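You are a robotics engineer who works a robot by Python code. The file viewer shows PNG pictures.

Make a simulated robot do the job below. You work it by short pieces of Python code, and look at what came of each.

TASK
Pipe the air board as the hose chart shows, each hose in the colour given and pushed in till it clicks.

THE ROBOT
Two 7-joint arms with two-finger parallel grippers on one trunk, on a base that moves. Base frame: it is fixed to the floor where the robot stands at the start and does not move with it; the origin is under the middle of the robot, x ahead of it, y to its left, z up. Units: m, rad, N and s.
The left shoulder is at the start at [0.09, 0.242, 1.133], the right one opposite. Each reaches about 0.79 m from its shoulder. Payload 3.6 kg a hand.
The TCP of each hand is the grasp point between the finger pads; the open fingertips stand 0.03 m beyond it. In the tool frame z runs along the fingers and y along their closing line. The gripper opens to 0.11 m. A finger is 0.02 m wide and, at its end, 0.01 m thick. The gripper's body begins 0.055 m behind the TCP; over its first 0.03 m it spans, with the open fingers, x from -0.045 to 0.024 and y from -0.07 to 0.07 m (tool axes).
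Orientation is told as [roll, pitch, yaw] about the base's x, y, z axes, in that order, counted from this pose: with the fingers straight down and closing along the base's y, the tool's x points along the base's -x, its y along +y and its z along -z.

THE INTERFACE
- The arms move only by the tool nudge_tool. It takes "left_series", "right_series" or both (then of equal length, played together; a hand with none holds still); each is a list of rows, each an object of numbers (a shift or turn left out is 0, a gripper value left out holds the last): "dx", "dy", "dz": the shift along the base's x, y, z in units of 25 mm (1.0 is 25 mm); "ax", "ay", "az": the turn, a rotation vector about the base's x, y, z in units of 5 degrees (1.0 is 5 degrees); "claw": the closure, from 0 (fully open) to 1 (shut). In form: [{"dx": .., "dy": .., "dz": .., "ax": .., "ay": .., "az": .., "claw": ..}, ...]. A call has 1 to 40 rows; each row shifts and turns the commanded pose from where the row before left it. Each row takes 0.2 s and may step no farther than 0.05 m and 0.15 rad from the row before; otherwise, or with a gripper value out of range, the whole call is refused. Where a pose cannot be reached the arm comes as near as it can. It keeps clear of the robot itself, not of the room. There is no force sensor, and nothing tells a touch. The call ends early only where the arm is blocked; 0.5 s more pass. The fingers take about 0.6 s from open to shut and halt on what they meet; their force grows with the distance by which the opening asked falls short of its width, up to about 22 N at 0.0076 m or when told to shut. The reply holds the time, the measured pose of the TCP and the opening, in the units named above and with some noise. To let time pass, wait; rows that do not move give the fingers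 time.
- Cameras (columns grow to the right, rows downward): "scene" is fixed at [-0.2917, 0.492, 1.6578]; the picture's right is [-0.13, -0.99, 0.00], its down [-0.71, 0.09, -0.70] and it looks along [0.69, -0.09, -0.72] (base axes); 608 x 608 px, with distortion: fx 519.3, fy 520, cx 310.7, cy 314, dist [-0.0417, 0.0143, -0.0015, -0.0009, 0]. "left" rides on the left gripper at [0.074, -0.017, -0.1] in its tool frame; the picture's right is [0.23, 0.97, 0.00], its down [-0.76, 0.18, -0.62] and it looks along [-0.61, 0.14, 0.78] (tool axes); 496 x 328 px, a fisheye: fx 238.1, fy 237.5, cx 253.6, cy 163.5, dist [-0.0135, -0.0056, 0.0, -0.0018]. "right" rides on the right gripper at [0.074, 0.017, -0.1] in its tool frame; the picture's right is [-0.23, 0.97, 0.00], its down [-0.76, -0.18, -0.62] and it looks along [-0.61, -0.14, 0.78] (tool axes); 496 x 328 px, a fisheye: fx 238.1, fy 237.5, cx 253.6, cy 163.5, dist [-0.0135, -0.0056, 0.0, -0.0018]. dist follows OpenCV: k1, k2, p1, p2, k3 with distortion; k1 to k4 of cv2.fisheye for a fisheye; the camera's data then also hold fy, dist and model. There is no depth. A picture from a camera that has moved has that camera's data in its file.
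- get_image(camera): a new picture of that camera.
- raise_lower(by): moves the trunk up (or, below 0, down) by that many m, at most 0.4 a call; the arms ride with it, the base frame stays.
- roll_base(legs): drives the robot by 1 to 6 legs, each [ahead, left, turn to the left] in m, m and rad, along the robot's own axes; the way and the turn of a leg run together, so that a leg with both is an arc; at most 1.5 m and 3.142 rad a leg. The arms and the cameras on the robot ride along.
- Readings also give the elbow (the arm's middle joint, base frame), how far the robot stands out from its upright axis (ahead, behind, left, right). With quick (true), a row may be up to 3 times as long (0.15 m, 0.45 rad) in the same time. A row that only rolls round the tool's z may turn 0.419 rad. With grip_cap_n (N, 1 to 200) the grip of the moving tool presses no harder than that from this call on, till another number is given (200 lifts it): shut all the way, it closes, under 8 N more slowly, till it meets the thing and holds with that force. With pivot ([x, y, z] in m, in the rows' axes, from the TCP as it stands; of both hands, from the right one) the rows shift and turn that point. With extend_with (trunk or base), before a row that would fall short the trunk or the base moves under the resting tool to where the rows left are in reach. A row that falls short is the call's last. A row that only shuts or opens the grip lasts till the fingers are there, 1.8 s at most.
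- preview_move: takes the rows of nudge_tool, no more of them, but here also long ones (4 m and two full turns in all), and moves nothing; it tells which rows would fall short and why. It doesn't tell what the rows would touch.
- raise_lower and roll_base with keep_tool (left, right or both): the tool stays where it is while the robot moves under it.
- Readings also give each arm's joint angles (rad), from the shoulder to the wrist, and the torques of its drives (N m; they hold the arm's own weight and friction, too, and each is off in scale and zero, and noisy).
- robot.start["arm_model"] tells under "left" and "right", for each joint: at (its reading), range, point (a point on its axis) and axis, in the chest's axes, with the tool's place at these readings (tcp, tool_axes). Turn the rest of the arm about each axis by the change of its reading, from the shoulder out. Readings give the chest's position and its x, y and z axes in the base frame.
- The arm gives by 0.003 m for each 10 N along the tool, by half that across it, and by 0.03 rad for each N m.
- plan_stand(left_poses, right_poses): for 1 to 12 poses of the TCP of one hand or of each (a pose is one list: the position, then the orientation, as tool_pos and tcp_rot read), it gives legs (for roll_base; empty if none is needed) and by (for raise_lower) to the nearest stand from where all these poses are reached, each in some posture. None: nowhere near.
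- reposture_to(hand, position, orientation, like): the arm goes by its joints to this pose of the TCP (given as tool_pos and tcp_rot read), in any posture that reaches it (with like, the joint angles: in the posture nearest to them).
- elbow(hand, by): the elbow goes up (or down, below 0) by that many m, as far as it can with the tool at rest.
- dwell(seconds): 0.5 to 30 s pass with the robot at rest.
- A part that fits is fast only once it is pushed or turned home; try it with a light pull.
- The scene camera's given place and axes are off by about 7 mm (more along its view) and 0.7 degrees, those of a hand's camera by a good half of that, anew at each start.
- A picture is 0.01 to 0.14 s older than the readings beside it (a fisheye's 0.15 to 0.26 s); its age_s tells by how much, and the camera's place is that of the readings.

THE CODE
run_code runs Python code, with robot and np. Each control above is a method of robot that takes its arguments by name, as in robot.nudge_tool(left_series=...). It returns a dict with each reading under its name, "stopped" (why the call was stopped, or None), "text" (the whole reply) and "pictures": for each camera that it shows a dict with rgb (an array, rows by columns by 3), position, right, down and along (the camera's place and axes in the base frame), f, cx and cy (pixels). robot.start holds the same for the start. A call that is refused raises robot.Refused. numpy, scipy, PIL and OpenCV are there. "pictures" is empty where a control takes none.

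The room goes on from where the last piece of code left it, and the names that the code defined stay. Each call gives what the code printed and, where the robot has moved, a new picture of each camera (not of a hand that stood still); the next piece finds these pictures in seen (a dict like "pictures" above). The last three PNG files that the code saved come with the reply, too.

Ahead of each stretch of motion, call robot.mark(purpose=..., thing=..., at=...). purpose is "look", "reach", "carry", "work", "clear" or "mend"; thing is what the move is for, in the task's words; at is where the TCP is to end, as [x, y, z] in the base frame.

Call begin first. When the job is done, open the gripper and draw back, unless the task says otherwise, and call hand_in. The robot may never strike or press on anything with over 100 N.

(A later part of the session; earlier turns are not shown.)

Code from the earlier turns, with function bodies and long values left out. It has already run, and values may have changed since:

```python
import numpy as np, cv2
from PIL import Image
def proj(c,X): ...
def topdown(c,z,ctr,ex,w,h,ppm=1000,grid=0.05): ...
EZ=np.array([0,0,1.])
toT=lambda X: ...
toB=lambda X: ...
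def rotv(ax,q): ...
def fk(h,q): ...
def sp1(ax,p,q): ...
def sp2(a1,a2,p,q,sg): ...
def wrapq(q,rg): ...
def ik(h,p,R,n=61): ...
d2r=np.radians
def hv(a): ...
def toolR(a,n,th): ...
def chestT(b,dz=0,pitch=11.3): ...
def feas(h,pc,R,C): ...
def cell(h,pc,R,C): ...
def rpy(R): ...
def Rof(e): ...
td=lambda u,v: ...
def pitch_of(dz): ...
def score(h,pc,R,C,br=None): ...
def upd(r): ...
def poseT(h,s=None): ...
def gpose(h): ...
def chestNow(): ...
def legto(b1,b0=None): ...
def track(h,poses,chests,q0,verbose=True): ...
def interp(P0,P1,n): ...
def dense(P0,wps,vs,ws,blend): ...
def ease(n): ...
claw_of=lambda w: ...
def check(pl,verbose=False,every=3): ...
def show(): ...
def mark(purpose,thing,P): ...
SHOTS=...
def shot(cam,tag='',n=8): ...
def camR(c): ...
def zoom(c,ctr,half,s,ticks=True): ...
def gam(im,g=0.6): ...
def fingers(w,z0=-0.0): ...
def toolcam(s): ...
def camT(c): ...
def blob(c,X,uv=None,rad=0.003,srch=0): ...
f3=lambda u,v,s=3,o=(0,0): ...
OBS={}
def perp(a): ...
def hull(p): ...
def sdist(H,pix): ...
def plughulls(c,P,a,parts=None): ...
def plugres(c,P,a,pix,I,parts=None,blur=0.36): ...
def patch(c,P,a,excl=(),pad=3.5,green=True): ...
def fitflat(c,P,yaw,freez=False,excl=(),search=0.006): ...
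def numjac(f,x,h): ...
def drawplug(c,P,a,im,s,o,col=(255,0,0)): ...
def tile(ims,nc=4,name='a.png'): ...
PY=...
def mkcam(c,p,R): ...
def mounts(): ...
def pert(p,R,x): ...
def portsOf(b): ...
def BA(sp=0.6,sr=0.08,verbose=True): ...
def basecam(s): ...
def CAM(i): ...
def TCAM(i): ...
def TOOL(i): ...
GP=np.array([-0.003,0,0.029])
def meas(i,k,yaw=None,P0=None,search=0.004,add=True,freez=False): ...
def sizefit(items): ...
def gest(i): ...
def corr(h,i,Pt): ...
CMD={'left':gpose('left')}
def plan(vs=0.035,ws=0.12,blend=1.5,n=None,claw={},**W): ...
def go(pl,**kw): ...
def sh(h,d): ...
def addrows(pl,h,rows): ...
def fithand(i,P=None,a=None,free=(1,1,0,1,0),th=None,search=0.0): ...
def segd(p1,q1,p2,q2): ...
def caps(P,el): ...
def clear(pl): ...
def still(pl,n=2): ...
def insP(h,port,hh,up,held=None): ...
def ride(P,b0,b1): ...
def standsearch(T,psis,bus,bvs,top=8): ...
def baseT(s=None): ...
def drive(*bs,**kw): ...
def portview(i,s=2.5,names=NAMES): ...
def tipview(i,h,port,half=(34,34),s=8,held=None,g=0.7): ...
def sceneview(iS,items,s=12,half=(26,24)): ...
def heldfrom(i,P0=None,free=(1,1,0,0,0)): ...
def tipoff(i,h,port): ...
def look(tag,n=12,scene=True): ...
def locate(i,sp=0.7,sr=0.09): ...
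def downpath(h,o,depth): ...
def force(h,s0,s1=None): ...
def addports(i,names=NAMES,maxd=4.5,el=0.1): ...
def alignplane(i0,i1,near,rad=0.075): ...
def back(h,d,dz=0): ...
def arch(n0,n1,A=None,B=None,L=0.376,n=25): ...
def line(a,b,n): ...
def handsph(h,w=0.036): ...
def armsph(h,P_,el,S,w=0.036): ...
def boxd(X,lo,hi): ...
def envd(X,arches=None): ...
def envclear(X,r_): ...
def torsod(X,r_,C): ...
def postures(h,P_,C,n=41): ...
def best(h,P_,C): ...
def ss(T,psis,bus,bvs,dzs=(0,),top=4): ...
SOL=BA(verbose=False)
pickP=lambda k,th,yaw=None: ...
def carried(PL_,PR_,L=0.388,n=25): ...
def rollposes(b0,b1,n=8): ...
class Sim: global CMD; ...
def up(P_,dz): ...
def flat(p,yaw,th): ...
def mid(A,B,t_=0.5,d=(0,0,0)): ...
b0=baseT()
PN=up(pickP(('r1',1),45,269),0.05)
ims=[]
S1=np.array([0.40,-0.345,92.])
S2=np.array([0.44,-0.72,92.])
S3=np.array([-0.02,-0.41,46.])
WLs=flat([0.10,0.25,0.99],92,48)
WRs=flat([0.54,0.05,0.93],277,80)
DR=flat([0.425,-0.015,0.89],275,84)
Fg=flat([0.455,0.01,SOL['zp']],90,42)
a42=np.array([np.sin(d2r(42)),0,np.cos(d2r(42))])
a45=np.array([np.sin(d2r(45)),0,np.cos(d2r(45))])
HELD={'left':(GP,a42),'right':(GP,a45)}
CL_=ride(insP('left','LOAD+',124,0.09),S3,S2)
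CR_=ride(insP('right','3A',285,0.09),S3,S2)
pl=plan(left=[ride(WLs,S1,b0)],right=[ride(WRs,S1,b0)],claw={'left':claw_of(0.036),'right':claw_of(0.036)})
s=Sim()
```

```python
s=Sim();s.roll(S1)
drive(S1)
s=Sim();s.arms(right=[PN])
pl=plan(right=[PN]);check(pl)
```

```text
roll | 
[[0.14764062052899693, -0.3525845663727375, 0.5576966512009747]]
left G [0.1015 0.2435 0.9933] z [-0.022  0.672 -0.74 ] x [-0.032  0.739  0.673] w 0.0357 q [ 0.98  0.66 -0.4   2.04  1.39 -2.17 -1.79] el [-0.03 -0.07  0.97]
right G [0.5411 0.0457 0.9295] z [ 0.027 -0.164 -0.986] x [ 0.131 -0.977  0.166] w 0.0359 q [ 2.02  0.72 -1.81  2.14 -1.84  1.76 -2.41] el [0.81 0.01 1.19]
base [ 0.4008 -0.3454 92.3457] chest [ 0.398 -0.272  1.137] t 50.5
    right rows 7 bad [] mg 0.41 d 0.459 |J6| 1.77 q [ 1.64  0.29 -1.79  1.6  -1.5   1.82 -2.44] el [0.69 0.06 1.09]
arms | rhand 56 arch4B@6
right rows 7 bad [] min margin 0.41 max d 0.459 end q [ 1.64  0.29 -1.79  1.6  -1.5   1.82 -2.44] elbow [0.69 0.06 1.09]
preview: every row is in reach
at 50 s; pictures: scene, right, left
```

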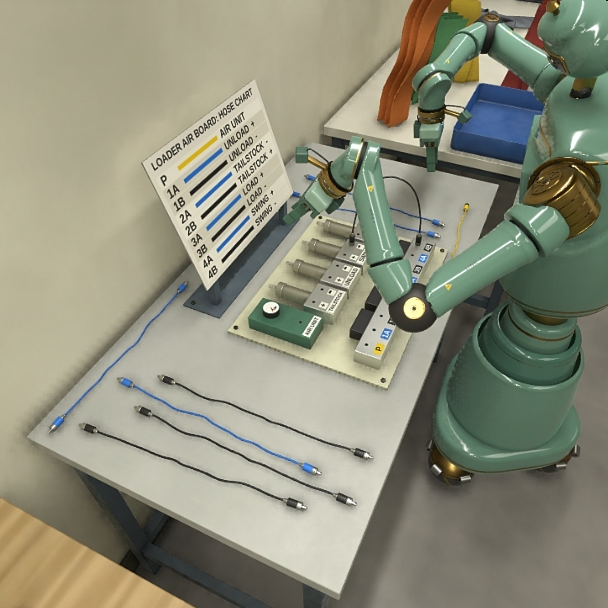

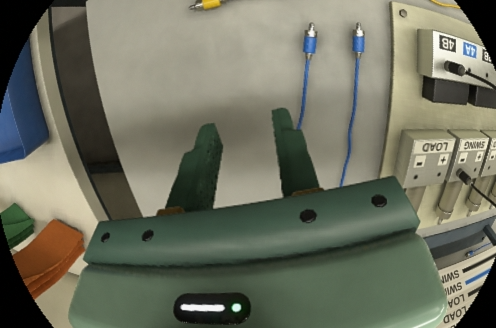

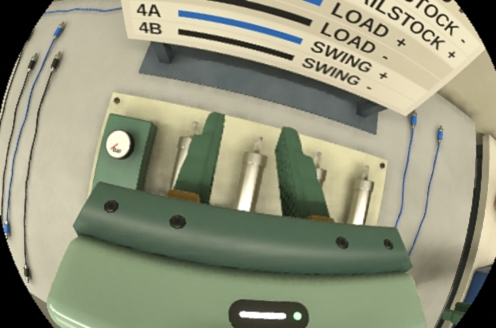

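```python
for k in[('r1',1),('r2',1)]: OBS[40].pop(k)
shot('right','r1 transit');i=len(SHOTS)-1;addports(i);locate(i)
out=[meas(i,k) for k in[('r1',1),('r2',1)]];PY[('r1',1)]=out[0][1];PY[('r2',1)]=out[1][1]
SOL=BA(verbose=False);PORT=SOL['ports']
PN=up(pickP(('r1',1),45),0.035)
pl=plan(right=[up(mid(CMD['right'],PN,0.7),0.012),PN]);go(still(pl))
shot('right','pre r1N');i=len(SHOTS)-1;addports(i)
out=[meas(i,k) for k in[('r1',1),('r2',1),('y',1)]];locate(i);P,yaw,im=meas(i,('r1',1),add=False,search=0)
print('est-cmd',np.round((gest(i)[0]-CMD['right'][0])*1e3,1));tile([o[2] for o in out])
```

```text
shot 42 right r1 transit
shot 42 ports ['3B', 'UNL-', 'SW+', 'LOAD+', 'LOAD-'] median off [-0.2   0.46]
  located 42 [ 0.14 -0.43 -0.21  0.01  0.01 -0.03] rms px 0.04
42 ('r1', 1) [ 0.4172 -0.0121  0.8068] yaw 266.5 rms 13.2 moved [ 0.4 -2.1  0. ]
42 ('r2', 1) [ 0.4744 -0.0099  0.8068] yaw 260.3 rms 13.6 moved [2.1 0.1 0. ]
cost 148.6 n 633 board [-4.3441  3.9548  4.8489 -0.2457] zp 0.8066 sd z [0.26 0.23]
right err mm [-0.3 -3.3 -3.3] deg [ 0.35 -0.31  0.16] w 0.0359 tq [16.58, -0.76, 6.94, 1.82, 0.6, 0.24, 0.09]
shot 43 right pre r1N
shot 43 ports ['3B', '4A', 'LOAD+'] median off [0.34 0.68]
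43 ('r1', 1) [ 0.4173 -0.0125  0.8066] yaw 266.3 rms 11.6 moved [ 0.3 -0.8  0. ]
43 ('r2', 1) [ 0.4757 -0.0108  0.8066] yaw 263.7 rms 20.6 moved [ 1.6 -0.8  0. ]
43 ('y', 1) [ 0.5805 -0.0662  0.8066] yaw 5.1 rms 18.5 moved [-0.1 -0.   0. ]
  located 43 [ 0.35  0.1   0.63  0.04 -0.01 -0.16] rms px 0.49
43 ('r1', 1) [ 0.417  -0.0124  0.8066] yaw 266.5 rms 11.7 moved [-0.  -0.7  0. ]
est-cmd [-1.3 -2.9 -4.2]
at 52 s; pictures: scene, right, a.png
```

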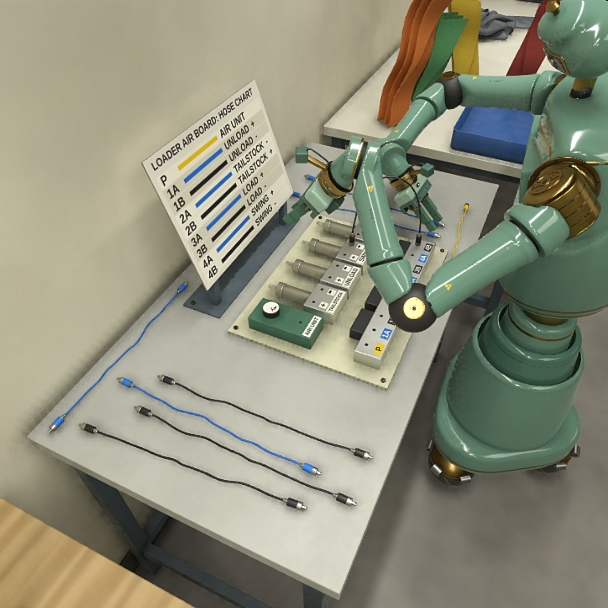

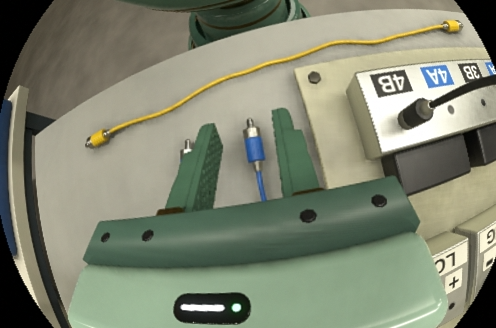

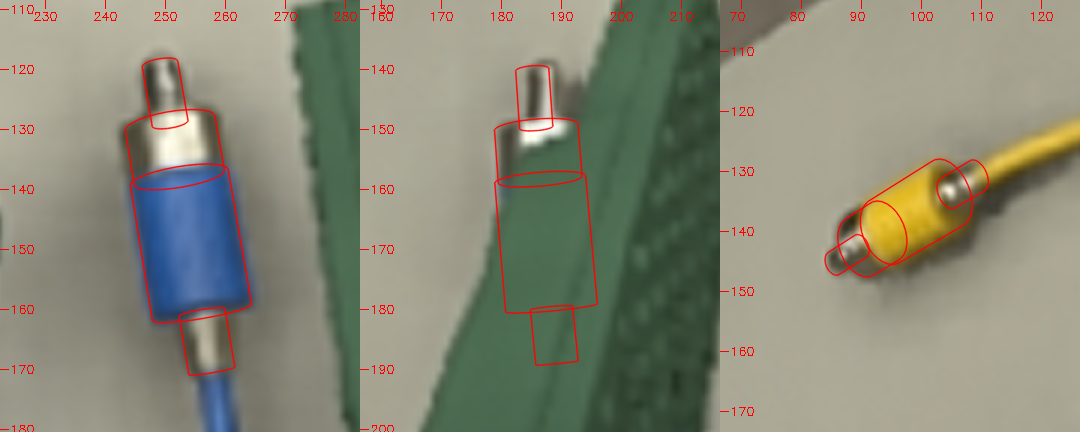

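```python
OBS[43].pop(('r2',1));SOL=BA(verbose=False);PORT=SOL['ports']
def descend(h,P,yaw,th,bias,hold=0.0012):
    tg=(P*[1,1,0]+[0,0,SOL['zp']+hold]-np.array(bias),toolR(hv(yaw),EZ,th))
    pl=plan(**{h:[(tg[0]+[0,0,0.012],tg[1]),tg]},n=4,blend=0);go(still(pl));return tg
def atplug(h,k,P,yaw,others=()):
    shot(h,'at '+str(k));i=len(SHOTS)-1;addports(i);ims=[meas(i,o,search=0.003)[2] for o in others];locate(i)
    P,yaw,im=meas(i,k,P0=P*[1,1,0]+[0,0,SOL['zp']],yaw=yaw,add=False);p,R=TOOL(i);d=P-(p+R@GP)
    print('plug - grasp point mm',np.round(d*1e3,1),'corner height mm %.2f'%(1e3*((p+R@[-0.01,0,0.03])[2]-(SOL['zp']-0.0065))),'yaw diff %.1f'%((yaw-np.degrees(np.arctan2(R[1,2],R[0,2]))+180)%360-180),'est-cmd',np.round((gest(i)[0]-CMD[h][0])*1e3,1))
    tile([im]+ims,5);return d
descend('right',P,yaw,45,[-0.0013,-0.002,-0.003])
d=atplug('right',('r1',1),P,yaw,[('y',1),('y',0)])
```

```text
cost 154.1 n 649 board [-4.3505  3.9932  4.8559 -0.2445] zp 0.8067 sd z [0.25 0.23]
right err mm [-0.9 -2.4 -0.9] deg [ 0.41 -0.23  0.09] w 0.0359 tq [15.73, -1.5, 6.14, 1.79, 0.62, 0.27, 0.06]
shot 44 right at ('r1', 1)
shot 44 ports [] median off [0. 0.]
44 ('y', 1) [ 0.579  -0.0652  0.8067] yaw 5.5 rms 20.9 moved [-1.1  0.8  0. ]
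44 ('y', 0) [ 0.1749 -0.0888  0.8067] yaw 181.5 rms 31.1 moved [12.9  7.3  0. ]
  located 44 [ 0.36 -0.72 -4.46  0.1   0.48 -0.34] rms px 0.34
44 ('r1', 1) [ 0.4139 -0.0132  0.8067] yaw 266.6 rms 15.9 moved [-3.2 -0.8  0. ]
plug - grasp point mm [-1.5 -1.1 -7.5] corner height mm 8.34 yaw diff 0.0 est-cmd [-2.9 -1.7  3.3]
at 54 s; pictures: scene, right, a.png
```

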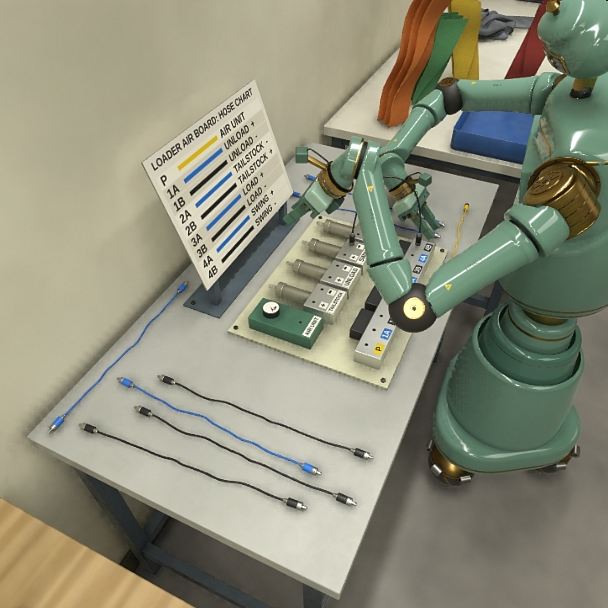

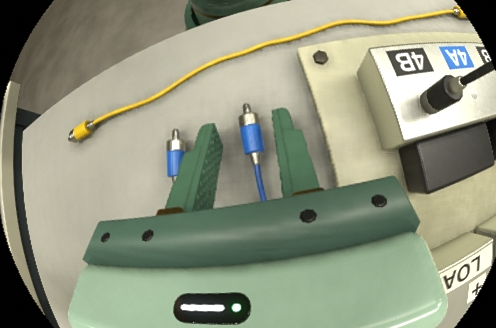

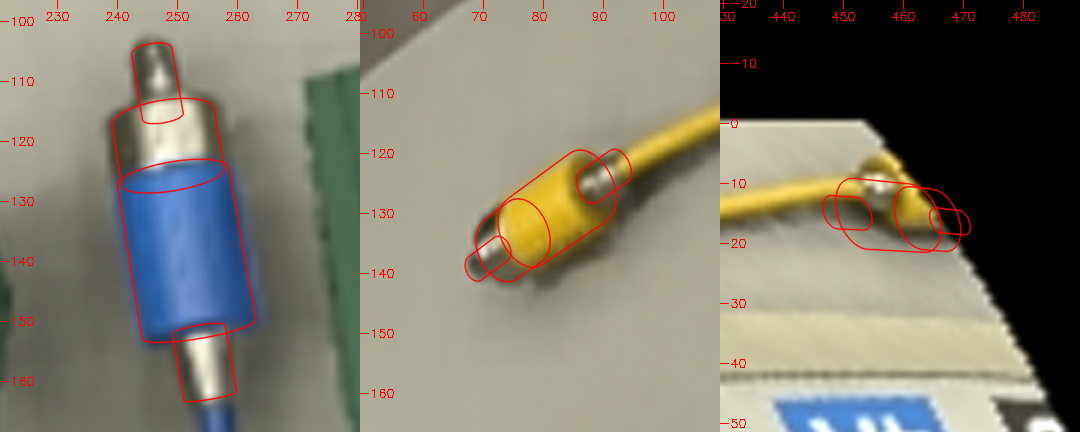

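```python
def meas(i,k,yaw=None,P0=None,search=0.004,add=True,freez=False,maxmove=0.0045):
    c=CAM(i);P0=SOL['pl'][k] if P0 is None else P0
    P,yaw,rms=fitflat(c,P0,PY[k] if yaw is None else yaw,search=search,freez=freez);uv=proj(c,P)[0]
    bad=rms>24 or np.linalg.norm(P-P0)>maxmove or (SHOTS[i]['cam']!='scene' and (np.hypot(uv[0]-253.6,uv[1]-163.5)>240 or uv[1]<14))
    print(i,k,P,'yaw %.1f rms %.1f'%(yaw,rms),'moved',np.round((P-P0)*1e3,1),'NOT USED' if bad and add else '')
    if add and not bad: OBS.setdefault(i,{})[k]=uv
    im,o=zoom(c,uv,(30,36),5);drawplug(c,P,hv(yaw),im,5,o);return P,yaw,im
OBS[44].pop(('y',0));locate(44);meas(44,('r1',1));locate(44)
def gap(i,h,k,P,yaw):
    P,yaw,im=meas(i,k,P0=P*[1,1,0]+[0,0,SOL['zp']],yaw=yaw,add=False,search=0.002);p,R=TOOL(i);d=P-(p+R@GP)
    print('plug - grasp point mm',np.round(d*1e3,1),'corner height mm %.2f'%(1e3*((p+R@[-0.01,0,0.03])[2]-(SOL['zp']-0.0065))),'yaw diff %.1f'%((yaw-np.degrees(np.arctan2(R[1,2],R[0,2]))+180)%360-180),'est-cmd',np.round((gest(i)[0]-CMD[h][0])*1e3,1))
    return d,im
d,im=gap(44,'right',('r1',1),P,yaw)
```

```text
located 44 [-0.35 -0.25 -0.36  0.02 -0.04  0.01] rms px 0.05
44 ('r1', 1) [ 0.416  -0.0123  0.8067] yaw 266.4 rms 15.7 moved [-1.   0.1  0. ] 
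  located 44 [-1.33 -0.2   0.38  0.01 -0.03  0.05] rms px 0.11
44 ('r1', 1) [ 0.417  -0.0124  0.8067] yaw 266.3 rms 15.8 moved [-0.  0.  0.] 
plug - grasp point mm [-2.   0.2 -3.1] corner height mm 3.94 yaw diff -0.5 est-cmd [ 0.7 -2.2 -1.1]
at 54 s; pictures: none, as the robot has not moved
```

```python
HS={}
def grab(h,d,others=(),extra=0.0006):
    pl=plan(**{h:[sh(h,np.array(d)-[0,0,extra])]},n=2,claw={h:claw_of(0.024)});addrows(pl,h,[dict(claw=1.0)]);go(pl)
    shot(h,'closed');i=len(SHOTS)-1;addports(i);ims=[meas(i,o,search=0.003)[2] for o in others];locate(i)
    P,a,im=heldfrom(i);HELD[h]=(P,a);HS[h]=i;tile([im]+ims,5)
grab('right',d,[('y',1),('r2',1)])
```

```text
right err mm [ 0.4 -3.4  0.9] deg [ 0.41 -0.31  0.06] w 0.0126 tq [16.2, -1.76, 6.88, 1.63, 0.68, 0.31, 0.04]
shot 45 right closed
shot 45 ports [] median off [0. 0.]
45 ('y', 1) [ 0.5816 -0.0659  0.8067] yaw 5.6 rms 21.2 moved [1.5 0.1 0. ] 
45 ('r2', 1) [ 0.4752 -0.0101  0.8067] yaw 259.6 rms 16.5 moved [1.  0.1 0. ] 
  located 45 [ 0.67 -0.29  0.27  0.02  0.04  0.04] rms px 0.08
shot 45 in hand P [-3.56  0.23 28.29] theta 45.3 side 0.0 rms 16.2
   corner height mm 0.76 tip y 0.23
at 55 s; pictures: scene, right, a.png
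```

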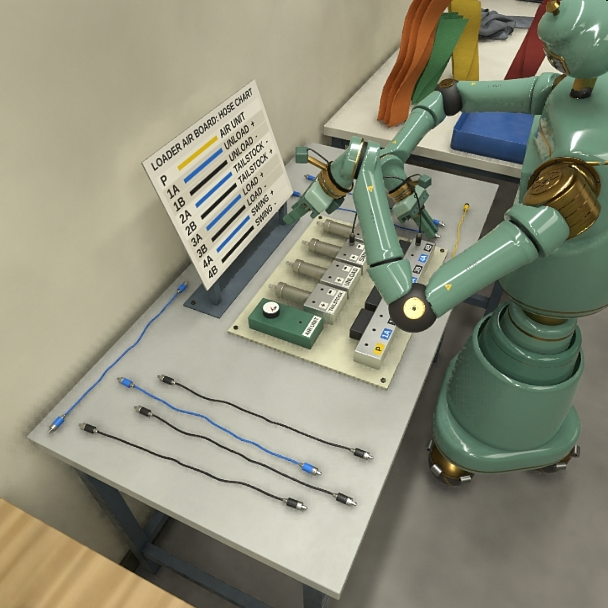

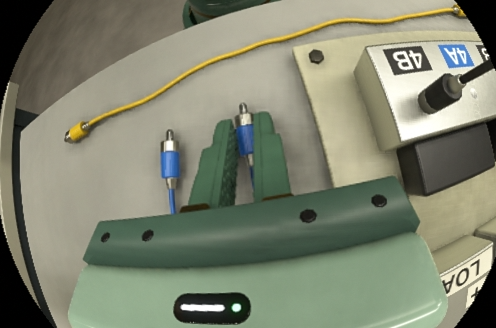

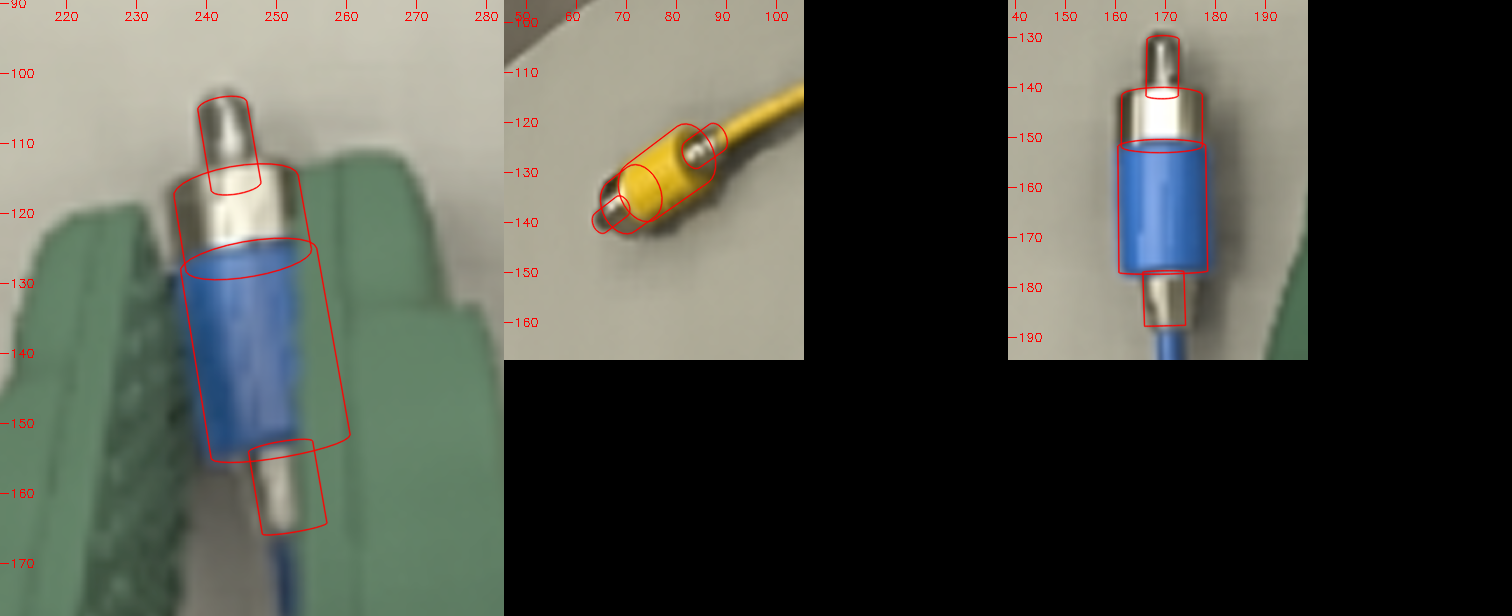

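```python
DR=flat([0.425,-0.012,0.885],275,82)
s=Sim();s.arms(right=[up(CMD['right'],0.025),DR]);s.roll(S2)
pl=plan(right=[up(CMD['right'],0.025),DR]);check(pl)
mark('carry','blue hose 3A to LOAD +',ride(DR,baseT(),S2))
go(pl);drive(S2)
S_=shot('scene');i=len(SHOTS)-1
Image.fromarray(topdown(CAM(i),SOL['zp'],(0.45,0.0),(1,0),0.7,0.7,1400)).save('a.png')
```

```text
right rows 8 bad [] mg 0.37 d 0.466 |J6| 1.59 q [ 1.89  0.33 -1.79  2.14 -1.9   1.59 -1.89] el [0.7  0.06 1.16]
arms | rhand 38 cyl@0, rtor 52 @7
roll | rtor 52 @6
right rows 8 bad [] min margin 0.37 max d 0.466 end q [ 1.89  0.33 -1.79  2.14 -1.9   1.59 -1.89] elbow [0.7  0.06 1.16]
preview: every row is in reach
right err mm [-0.6 -1.2 -0. ] deg [ 0.41 -0.3   0.39] w 0.0126 tq [14.06, -0.69, 6.62, 0.38, 0.13, -0.01, 0.05]
[[-0.37571006429811593, -0.025295812455132186, -0.005809963298612221]]
left G [ 0.1506 -0.1306  0.9944] z [-0.009  0.674 -0.738] x [-0.017  0.738  0.674] w 0.0357 q [ 0.98  0.66 -0.4   2.04  1.39 -2.17 -1.79] el [ 0.01 -0.44  0.97]
right G [ 0.4678 -0.3941  0.8865] z [ 0.011 -0.131 -0.991] x [ 0.069 -0.989  0.132] w 0.0126 q [ 1.88  0.33 -1.78  2.15 -1.92  1.62 -1.89] el [ 0.75 -0.32  1.16]
base [ 0.4377 -0.723  91.0437] chest [ 0.436 -0.652  1.136] t 60.6
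shot 46 scene
at 61 s; pictures: scene, right, left, a.png
```

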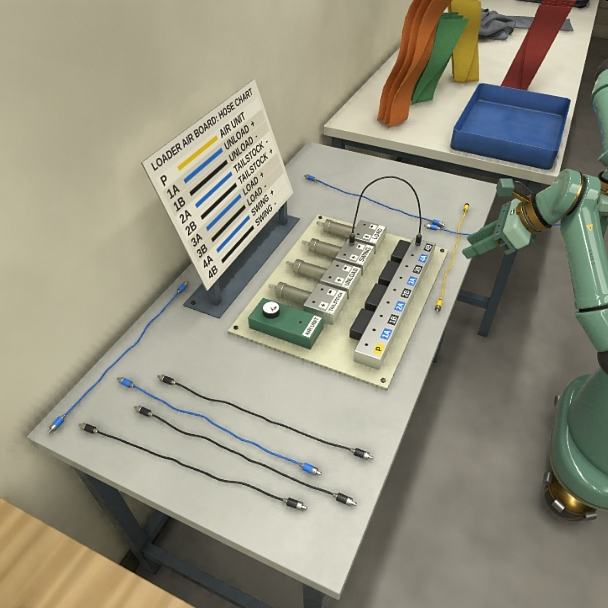

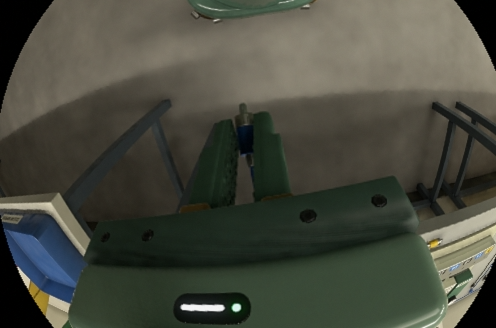

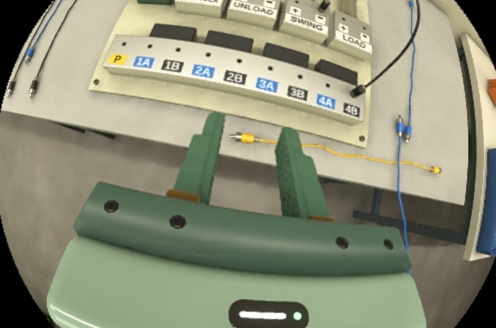

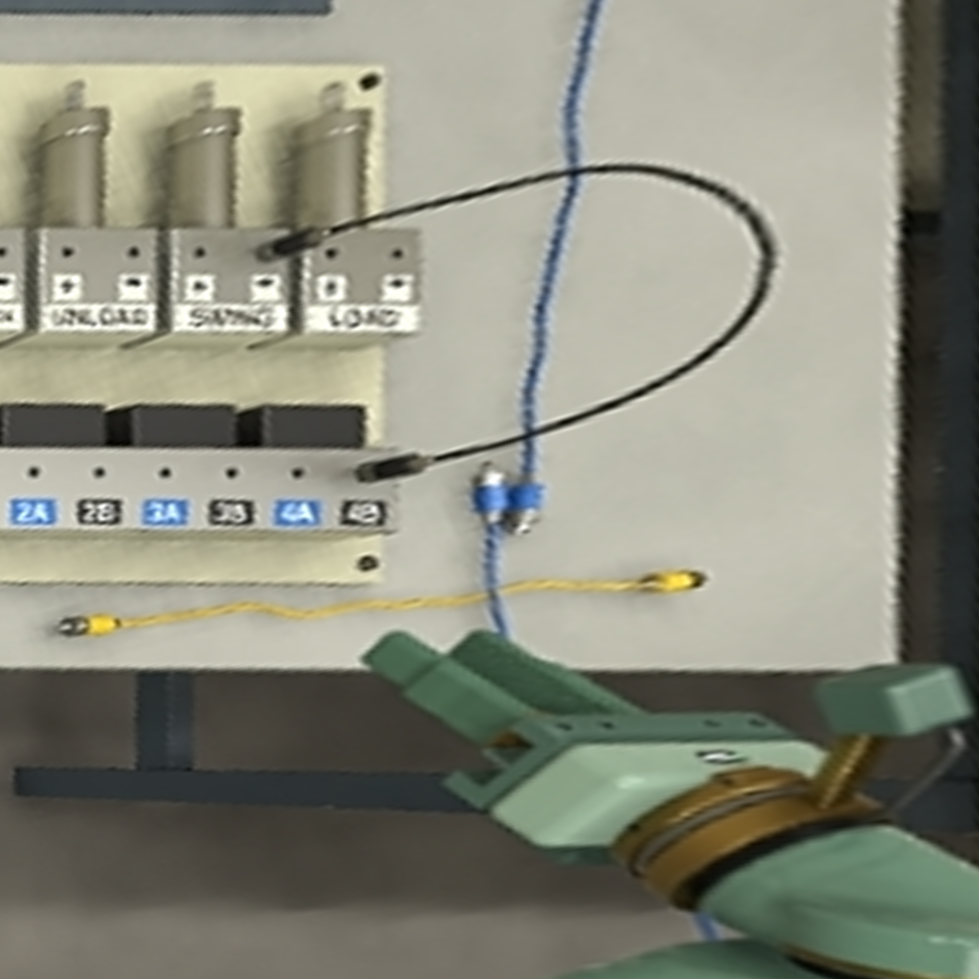

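```python
shot('left','r1 dragged');i=len(SHOTS)-1;addports(i);locate(i)
o1=meas(i,'F',P0=np.array([0.450,0.002,SOL['zp']]),yaw=93,add=False);o2=meas(i,('r2',1),add=False);o3=meas(46,'F',P0=np.array([0.450,0.002,SOL['zp']]),yaw=93,add=False)
o4=meas(i,('y',0),add=False);o5=meas(i,('y',1),add=False)
tile([o1[2],o2[2],o3[2]]);Image.fromarray(topdown(CAM(i),SOL['zp'],(0.45,-0.03),(1,0),0.3,0.22,4000)).save('b.png')
```

```text
shot 47 left r1 dragged
shot 47 ports ['P', '1A', '1B', '2A', '2B', '3A', '3B', '4A', 'LOAD+', 'LOAD-'] median off [-0.66 -0.34]
  located 47 [ 0.71  0.16  0.16 -0.05  0.01  0.1 ] rms px 0.03
47 F [ 0.4513 -0.0012  0.8067] yaw 105.6 rms 14.9 moved [ 1.3 -3.2  0. ] 
47 ('r2', 1) [ 0.4733 -0.011   0.8067] yaw 260.2 rms 14.0 moved [-0.8 -0.8  0. ] 
46 F [ 0.4521 -0.0025  0.8067] yaw 93.5 rms 23.3 moved [ 2.1 -4.5  0. ] 
47 ('y', 0) [ 0.163  -0.0973  0.8067] yaw 185.9 rms 10.2 moved [ 1.  -1.1  0. ] 
47 ('y', 1) [ 0.5811 -0.0662  0.8067] yaw 5.0 rms 9.9 moved [ 1.  -0.2  0. ]
at 61 s; pictures: a.png, b.png
```

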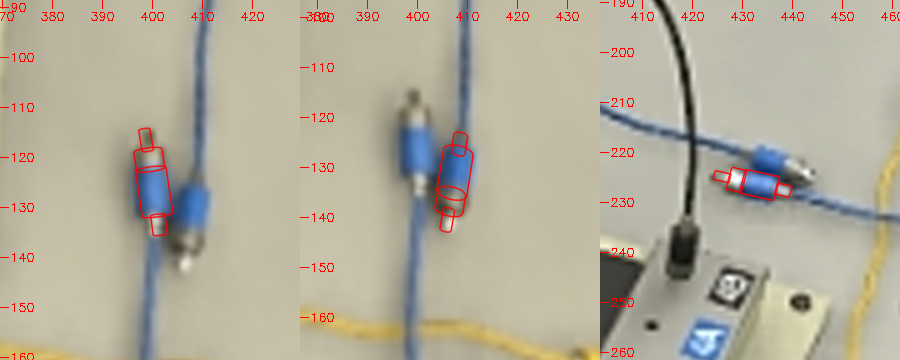

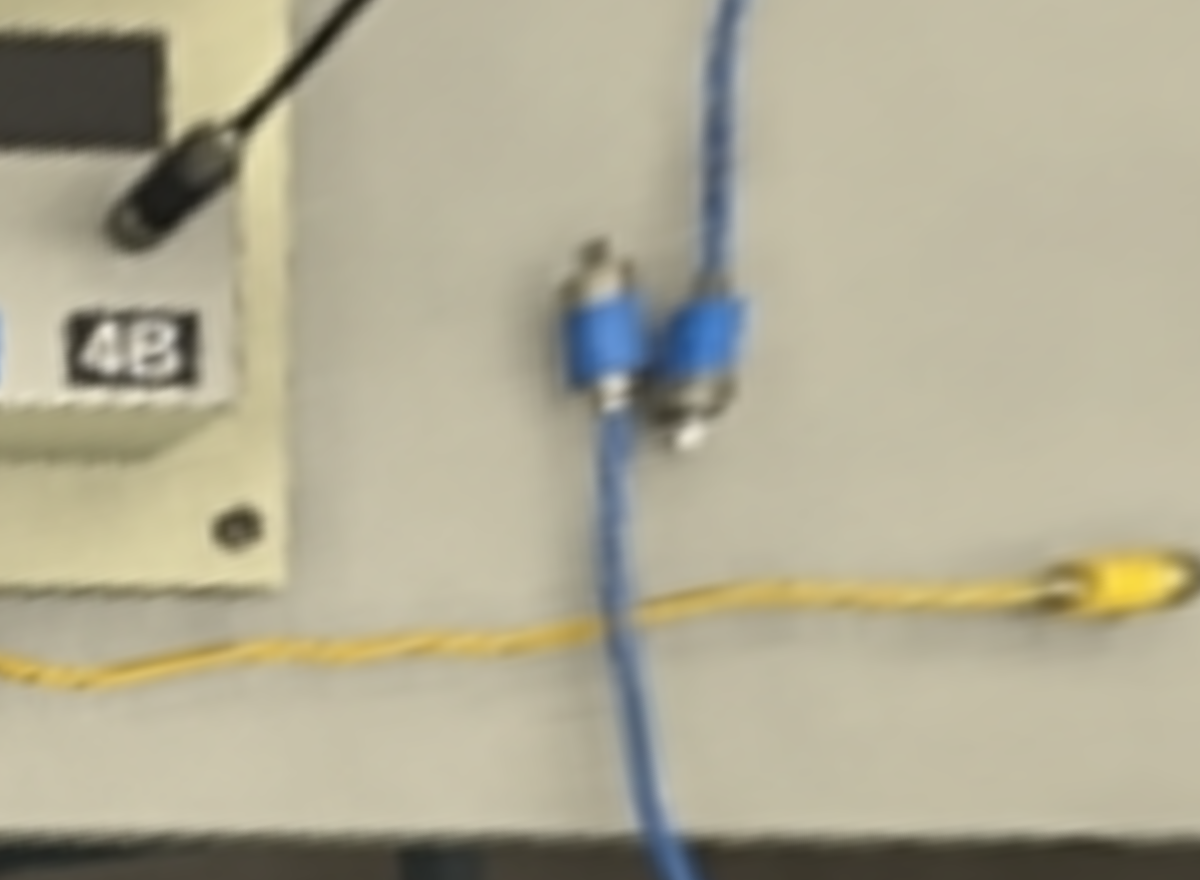

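```python
b_=baseT();drive(b_+[-0.004,-0.052,0])
shot('left','r1 dragged');i=len(SHOTS)-1;addports(i);locate(i);shot('scene')
o1=meas(i,'F',P0=np.array([0.453,-0.053,SOL['zp']]),yaw=93,add=False,search=0.006);o2=meas(i,('r2',1),add=False);o3=meas(i+1,'F',P0=o1[0],yaw=93,add=False)
o4=meas(i,('y',0),add=False);o5=meas(i,('y',1),add=False)
tile([o1[2],o2[2],o3[2]]);Image.fromarray(topdown(CAM(i),SOL['zp'],(0.45,-0.05),(1,0),0.3,0.2,3000)).save('b.png')
```

```text
[[-0.05191851633036206, 0.004946479763825221, 0.0]]
left G [ 0.1468 -0.1797  0.9946] z [-0.009  0.673 -0.739] x [-0.017  0.739  0.674] w 0.0357 q [ 0.98  0.66 -0.4   2.04  1.39 -2.17 -1.79] el [ 0.01 -0.5   0.97]
right G [ 0.4649 -0.4437  0.8857] z [ 0.013 -0.133 -0.991] x [ 0.069 -0.989  0.134] w 0.0126 q [ 1.88  0.33 -1.78  2.15 -1.92  1.62 -1.89] el [ 0.74 -0.38  1.16]
base [ 0.4321 -0.7701 91.0486] chest [ 0.432 -0.702  1.137] t 62.7
shot 48 left r1 dragged
shot 48 ports ['P', '1A', '1B', '2A', '2B', '3A', '3B', '4A', 'LOAD-'] median off [ 0.05 -0.85]
  located 48 [-0.13  0.9   0.23 -0.09 -0.02  0.05] rms px 0.03
shot 49 scene 
48 F [ 0.4532 -0.0569  0.8067] yaw 90.4 rms 11.5 moved [ 0.2 -3.9  0. ] 
48 ('r2', 1) [ 0.474  -0.0108  0.8067] yaw 262.5 rms 8.6 moved [-0.2 -0.6  0. ] 
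49 F [ 0.4533 -0.0569  0.8067] yaw 92.7 rms 16.0 moved [ 0.1 -0.   0. ] 
48 ('y', 0) [ 0.163  -0.0971  0.8067] yaw 184.2 rms 9.5 moved [ 1.  -0.9  0. ] 
48 ('y', 1) [ 0.5816 -0.0654  0.8067] yaw 4.4 rms 8.1 moved [1.5 0.6 0. ]
at 63 s; pictures: scene, right, left, a.png, b.png
```

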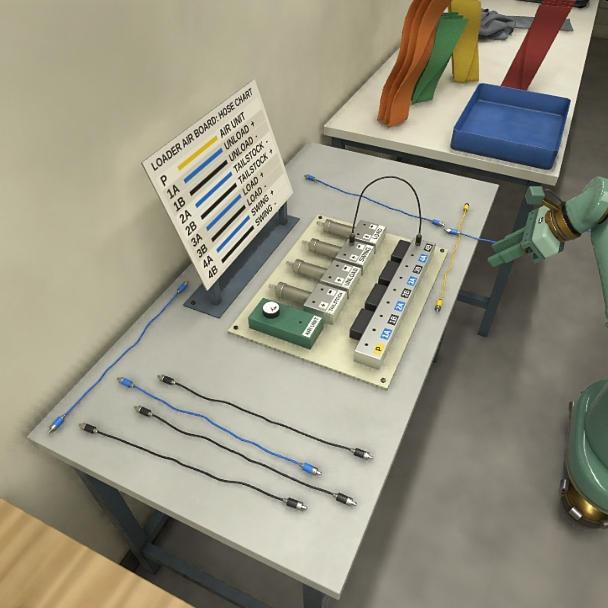

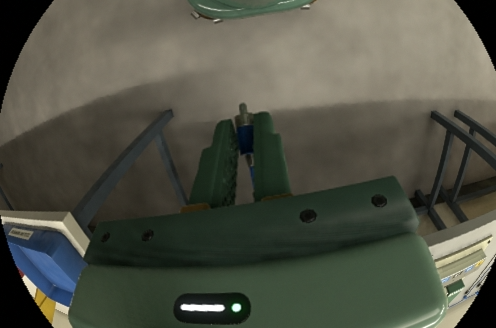

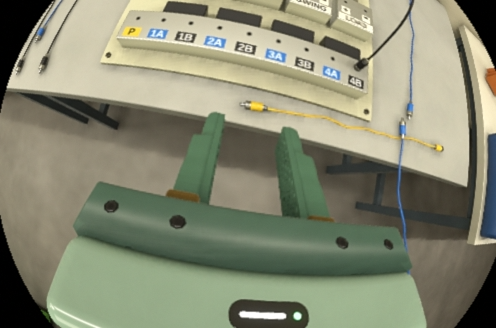

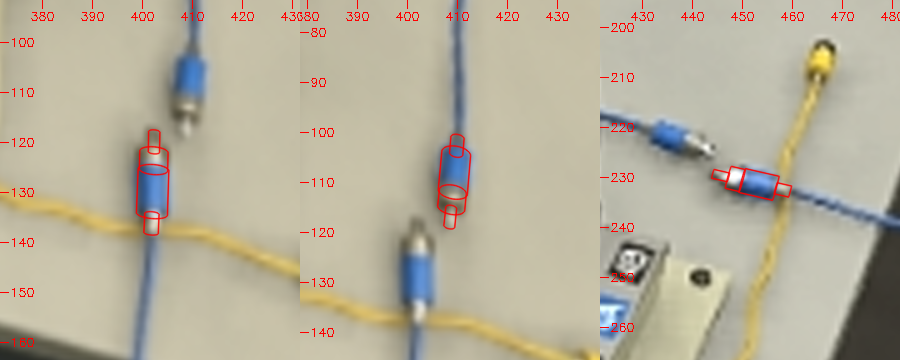

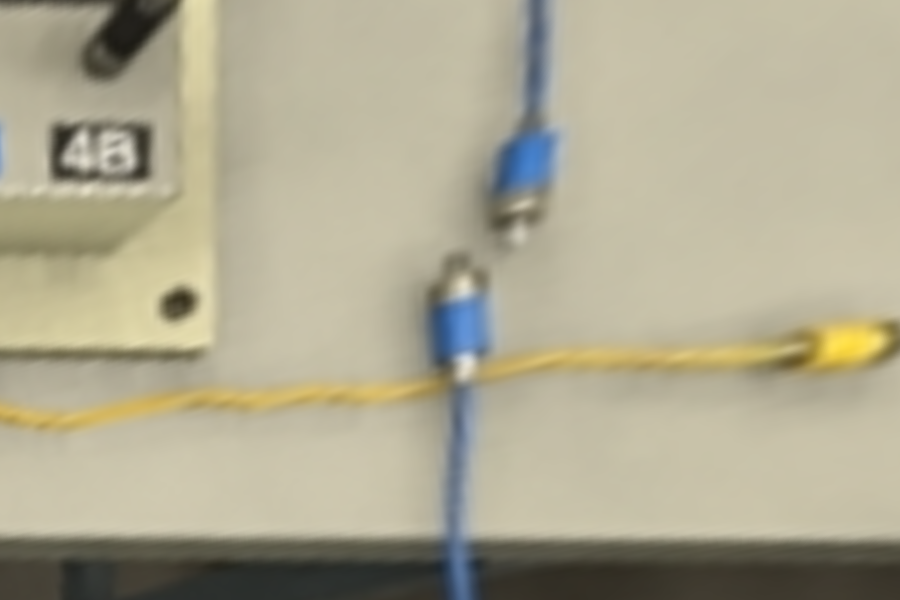

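```python
SOL['pl'][('r2',1)]=o2[0];PY[('r2',1)]=261
Fg=flat(o1[0],91.5,42)
wp=[flat([0.36,-0.10,0.90],91,44),up(Fg,0.035)]
s=Sim();s.arms(left=wp);s.arms(left=[Fg])
pl=plan(left=wp);check(pl)
mark('reach','blue hose for LOAD +, far plug',Fg)
go(still(pl))
shot('left','pre r1F');i=len(SHOTS)-1;addports(i);out=[meas(i,k) for k in[('r2',1),('y',1)]];locate(i)
P,yaw,im=meas(i,'F',P0=Fg[0],yaw=91,add=False);print('est-cmd',np.round((gest(i)[0]-CMD['left'][0])*1e3,1));tile([im]+[o[2] for o in out])
```

```text
left rows 12 bad [] mg 0.28 d 0.559 |J6| 1.37 q [ 1.22 -0.12 -1.07  0.96  0.5  -1.37 -1.72] el [ 0.25 -0.42  0.99]
arms | rtor 52 @0
    left rows 2 bad [] mg 0.29 d 0.569 |J6| 1.25 q [ 1.25 -0.11 -1.24  0.87  0.54 -1.25 -1.65] el [ 0.25 -0.41  0.99]
arms | rtor 52 @0
left rows 12 bad [] min margin 0.28 max d 0.559 end q [ 1.22 -0.12 -1.07  0.96  0.5  -1.37 -1.72] elbow [ 0.25 -0.42  0.99]
preview: every row is in reach
left err mm [-1.2 -1.4  1.9] deg [-0.04 -0.   -0.25] w 0.0357 tq [16.4, -3.4, 4.45, 5.19, -0.37, 0.17, -0.02]
shot 50 left pre r1F
shot 50 ports ['3B', '4A'] median off [ 0.76 -1.11]
50 ('r2', 1) [ 0.4741 -0.0088  0.8067] yaw 260.6 rms 12.3 moved [0.1 2.  0. ] 
50 ('y', 1) [ 0.5809 -0.0645  0.8067] yaw 3.7 rms 21.3 moved [0.9 1.5 0. ] 
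  located 50 [-0.14  1.3   0.06 -0.03 -0.11  0.02] rms px 0.16
50 F [ 0.4523 -0.0569  0.8067] yaw 93.2 rms 12.7 moved [-0.9  0.   0. ] 
est-cmd [-1.9 -2.9  2.3]
at 66 s; pictures: scene, left, a.png
```

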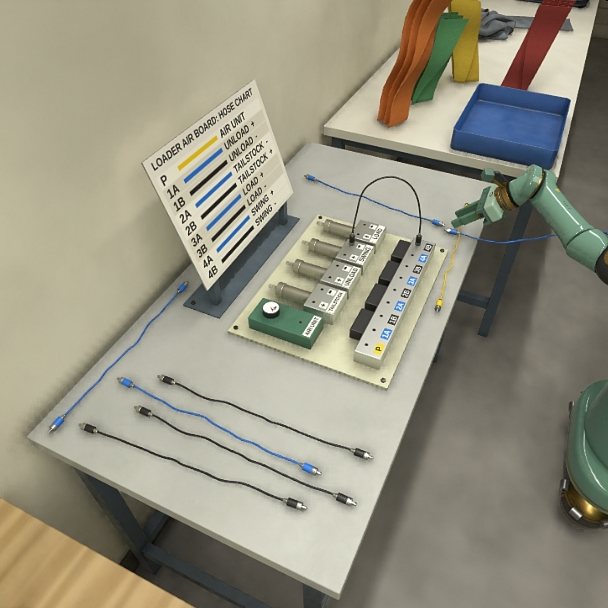

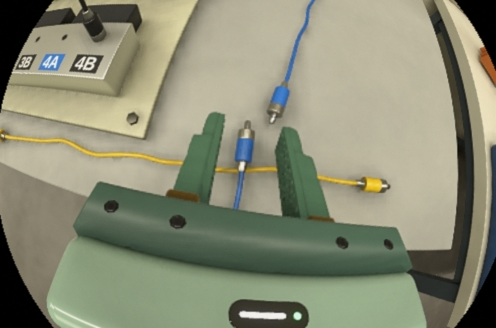

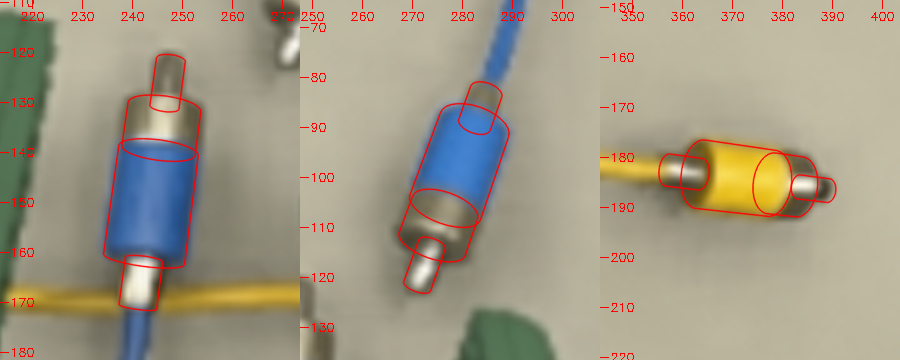

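```python
def atplug(h,P,yaw,others=(),k='F'):
    shot(h,'at '+str(k));i=len(SHOTS)-1;addports(i);ims=[meas(i,o,search=0.003)[2] for o in others]
    SOL['pl']['tmp']=P*[1,1,0]+[0,0,SOL['zp']];meas(i,'tmp',yaw=yaw,search=0.003);locate(i);OBS[i].pop('tmp',None)
    d,im=gap(i,h,k,P,yaw);tile([im]+ims,5);return d
descend('left',P,yaw,42,[-0.0017,-0.002,0.0025],hold=0.001)
d=atplug('left',P,yaw,[('r2',1),('y',1)])
```

```text
left err mm [-2.1 -2.5  1.8] deg [ 0.36 -0.02 -0.38] w 0.0357 tq [16.31, -3.59, 3.99, 5.11, -0.39, 0.0, -0.02]
shot 51 left at F
shot 51 ports [] median off [0. 0.]
51 ('r2', 1) [ 0.4735 -0.0098  0.8067] yaw 261.0 rms 14.7 moved [-0.4  1.   0. ] 
51 ('y', 1) [ 0.5797 -0.0647  0.8067] yaw 4.3 rms 22.7 moved [-0.3  1.2  0. ] 
51 tmp [ 0.4523 -0.0558  0.8067] yaw 94.1 rms 14.6 moved [0.  1.1 0. ] 
  located 51 [-0.2   1.01 -0.5  -0.03  0.01  0.05] rms px 0.17
51 F [ 0.4523 -0.0569  0.8067] yaw 94.0 rms 14.6 moved [0.1 0.  0. ] 
plug - grasp point mm [ 1.5  1.6 -0.9] corner height mm 1.54 yaw diff 1.3 est-cmd [-3.2 -3.6  2.4]
at 67 s; pictures: scene, left, a.png
```

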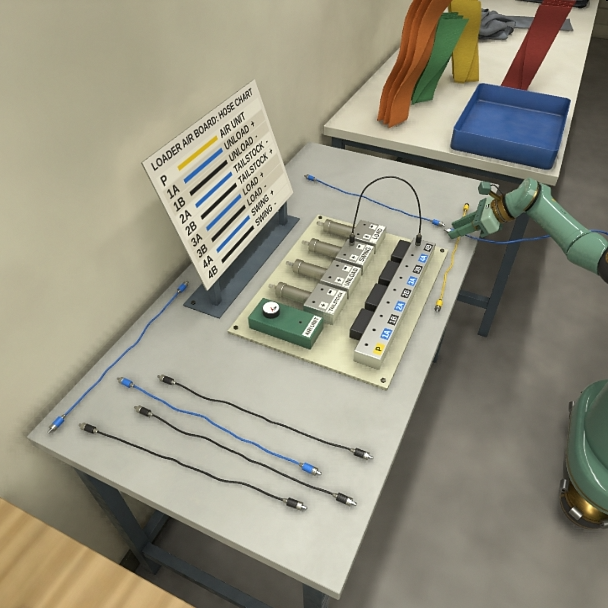

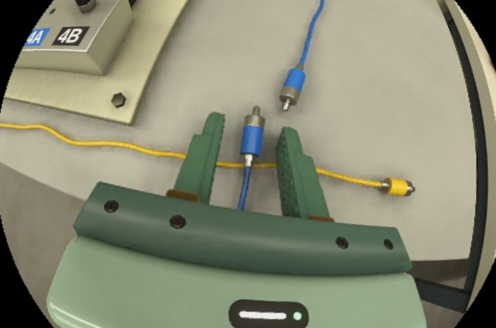

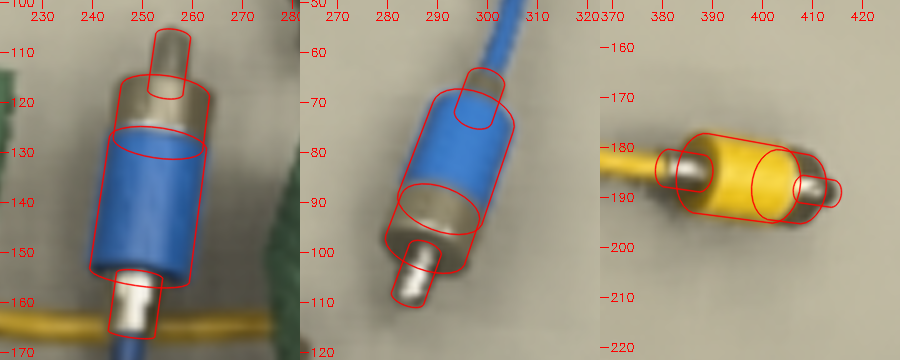

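```python
grab('left',d,[('r2',1),('y',1)],extra=0.001)
S2=baseT()
for hf,hn in((122,295),):
    ss([('left',insP('left','LOAD+',hf,0)),('right',insP('right','3A',hn,0))],(40,45,50,55),np.arange(-0.1,0.13,0.03),(-0.37,-0.40,-0.43),top=6)
```

```text
left err mm [-3.5 -2.6  3.5] deg [ 0.36 -0.02 -0.38] w 0.0123 tq [16.44, -3.74, 3.81, 5.06, -0.41, 0.08, -0.01]
shot 52 left closed
shot 52 ports [] median off [0. 0.]
52 ('r2', 1) [ 0.4736 -0.0086  0.8067] yaw 260.8 rms 15.5 moved [-0.4  2.2  0. ] 
52 ('y', 1) [ 0.5806 -0.0642  0.8067] yaw 4.1 rms 22.7 moved [0.5 1.8 0. ] 
  located 52 [ 0.12  1.52  0.77 -0.05 -0.01  0.02] rms px 0.08
shot 52 in hand P [-1.15 -0.15 29.77] theta 41.7 side 0.0 rms 15.0
   corner height mm -0.26 tip y -0.15
  1.01 (-0.07, -0.37, 40.0, 0.0) mg 0.49 d 0.56 el [-0.05  0.15  1.03] arm 0.056 arch4B hand 0.004 arch4B tor 0.32 | mg 0.40 d 0.39 el [ 0.43 -0.34  1.11] arm 0.094 arch4B hand 0.029 manif tor 0.15
  1.01 (-0.04, -0.4, 40.0, 0.0) mg 0.50 d 0.56 el [-0.03  0.12  1.03] arm 0.056 arch4B hand 0.004 arch4B tor 0.33 | mg 0.40 d 0.41 el [ 0.43 -0.34  1.11] arm 0.094 arch4B hand 0.029 manif tor 0.14
  0.98 (-0.01, -0.43, 40.0, 0.0) mg 0.43 d 0.57 el [-0.02  0.1   1.03] arm 0.056 arch4B hand 0.004 arch4B tor 0.35 | mg 0.39 d 0.43 el [ 0.43 -0.33  1.12] arm 0.094 arch4B hand 0.029 manif tor 0.14
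  0.83 (0.02, -0.43, 40.0, 0.0) mg 0.50 d 0.55 el [-0.01  0.09  1.01] arm 0.056 arch4B hand 0.004 arch4B tor 0.34 | mg 0.33 d 0.43 el [ 0.45 -0.33  1.07] arm 0.094 arch4B hand 0.029 manif tor 0.12
  0.79 (-0.01, -0.4, 40.0, 0.0) mg 0.46 d 0.54 el [-0.04  0.13  1.02] arm 0.056 arch4B hand 0.004 arch4B tor 0.33 | mg 0.32 d 0.41 el [ 0.45 -0.32  1.11] arm 0.094 arch4B hand 0.029 manif tor 0.12
  0.79 (-0.07, -0.37, 45.0, 0.0) mg 0.32 d 0.58 el [-0.04  0.14  1.06] arm 0.056 arch4B hand 0.004 arch4B tor 0.31 | mg 0.32 d 0.37 el [ 0.44 -0.34  1.08] arm 0.094 arch4B hand 0.029 manif tor 0.14
at 68 s; pictures: scene, left, a.png
```

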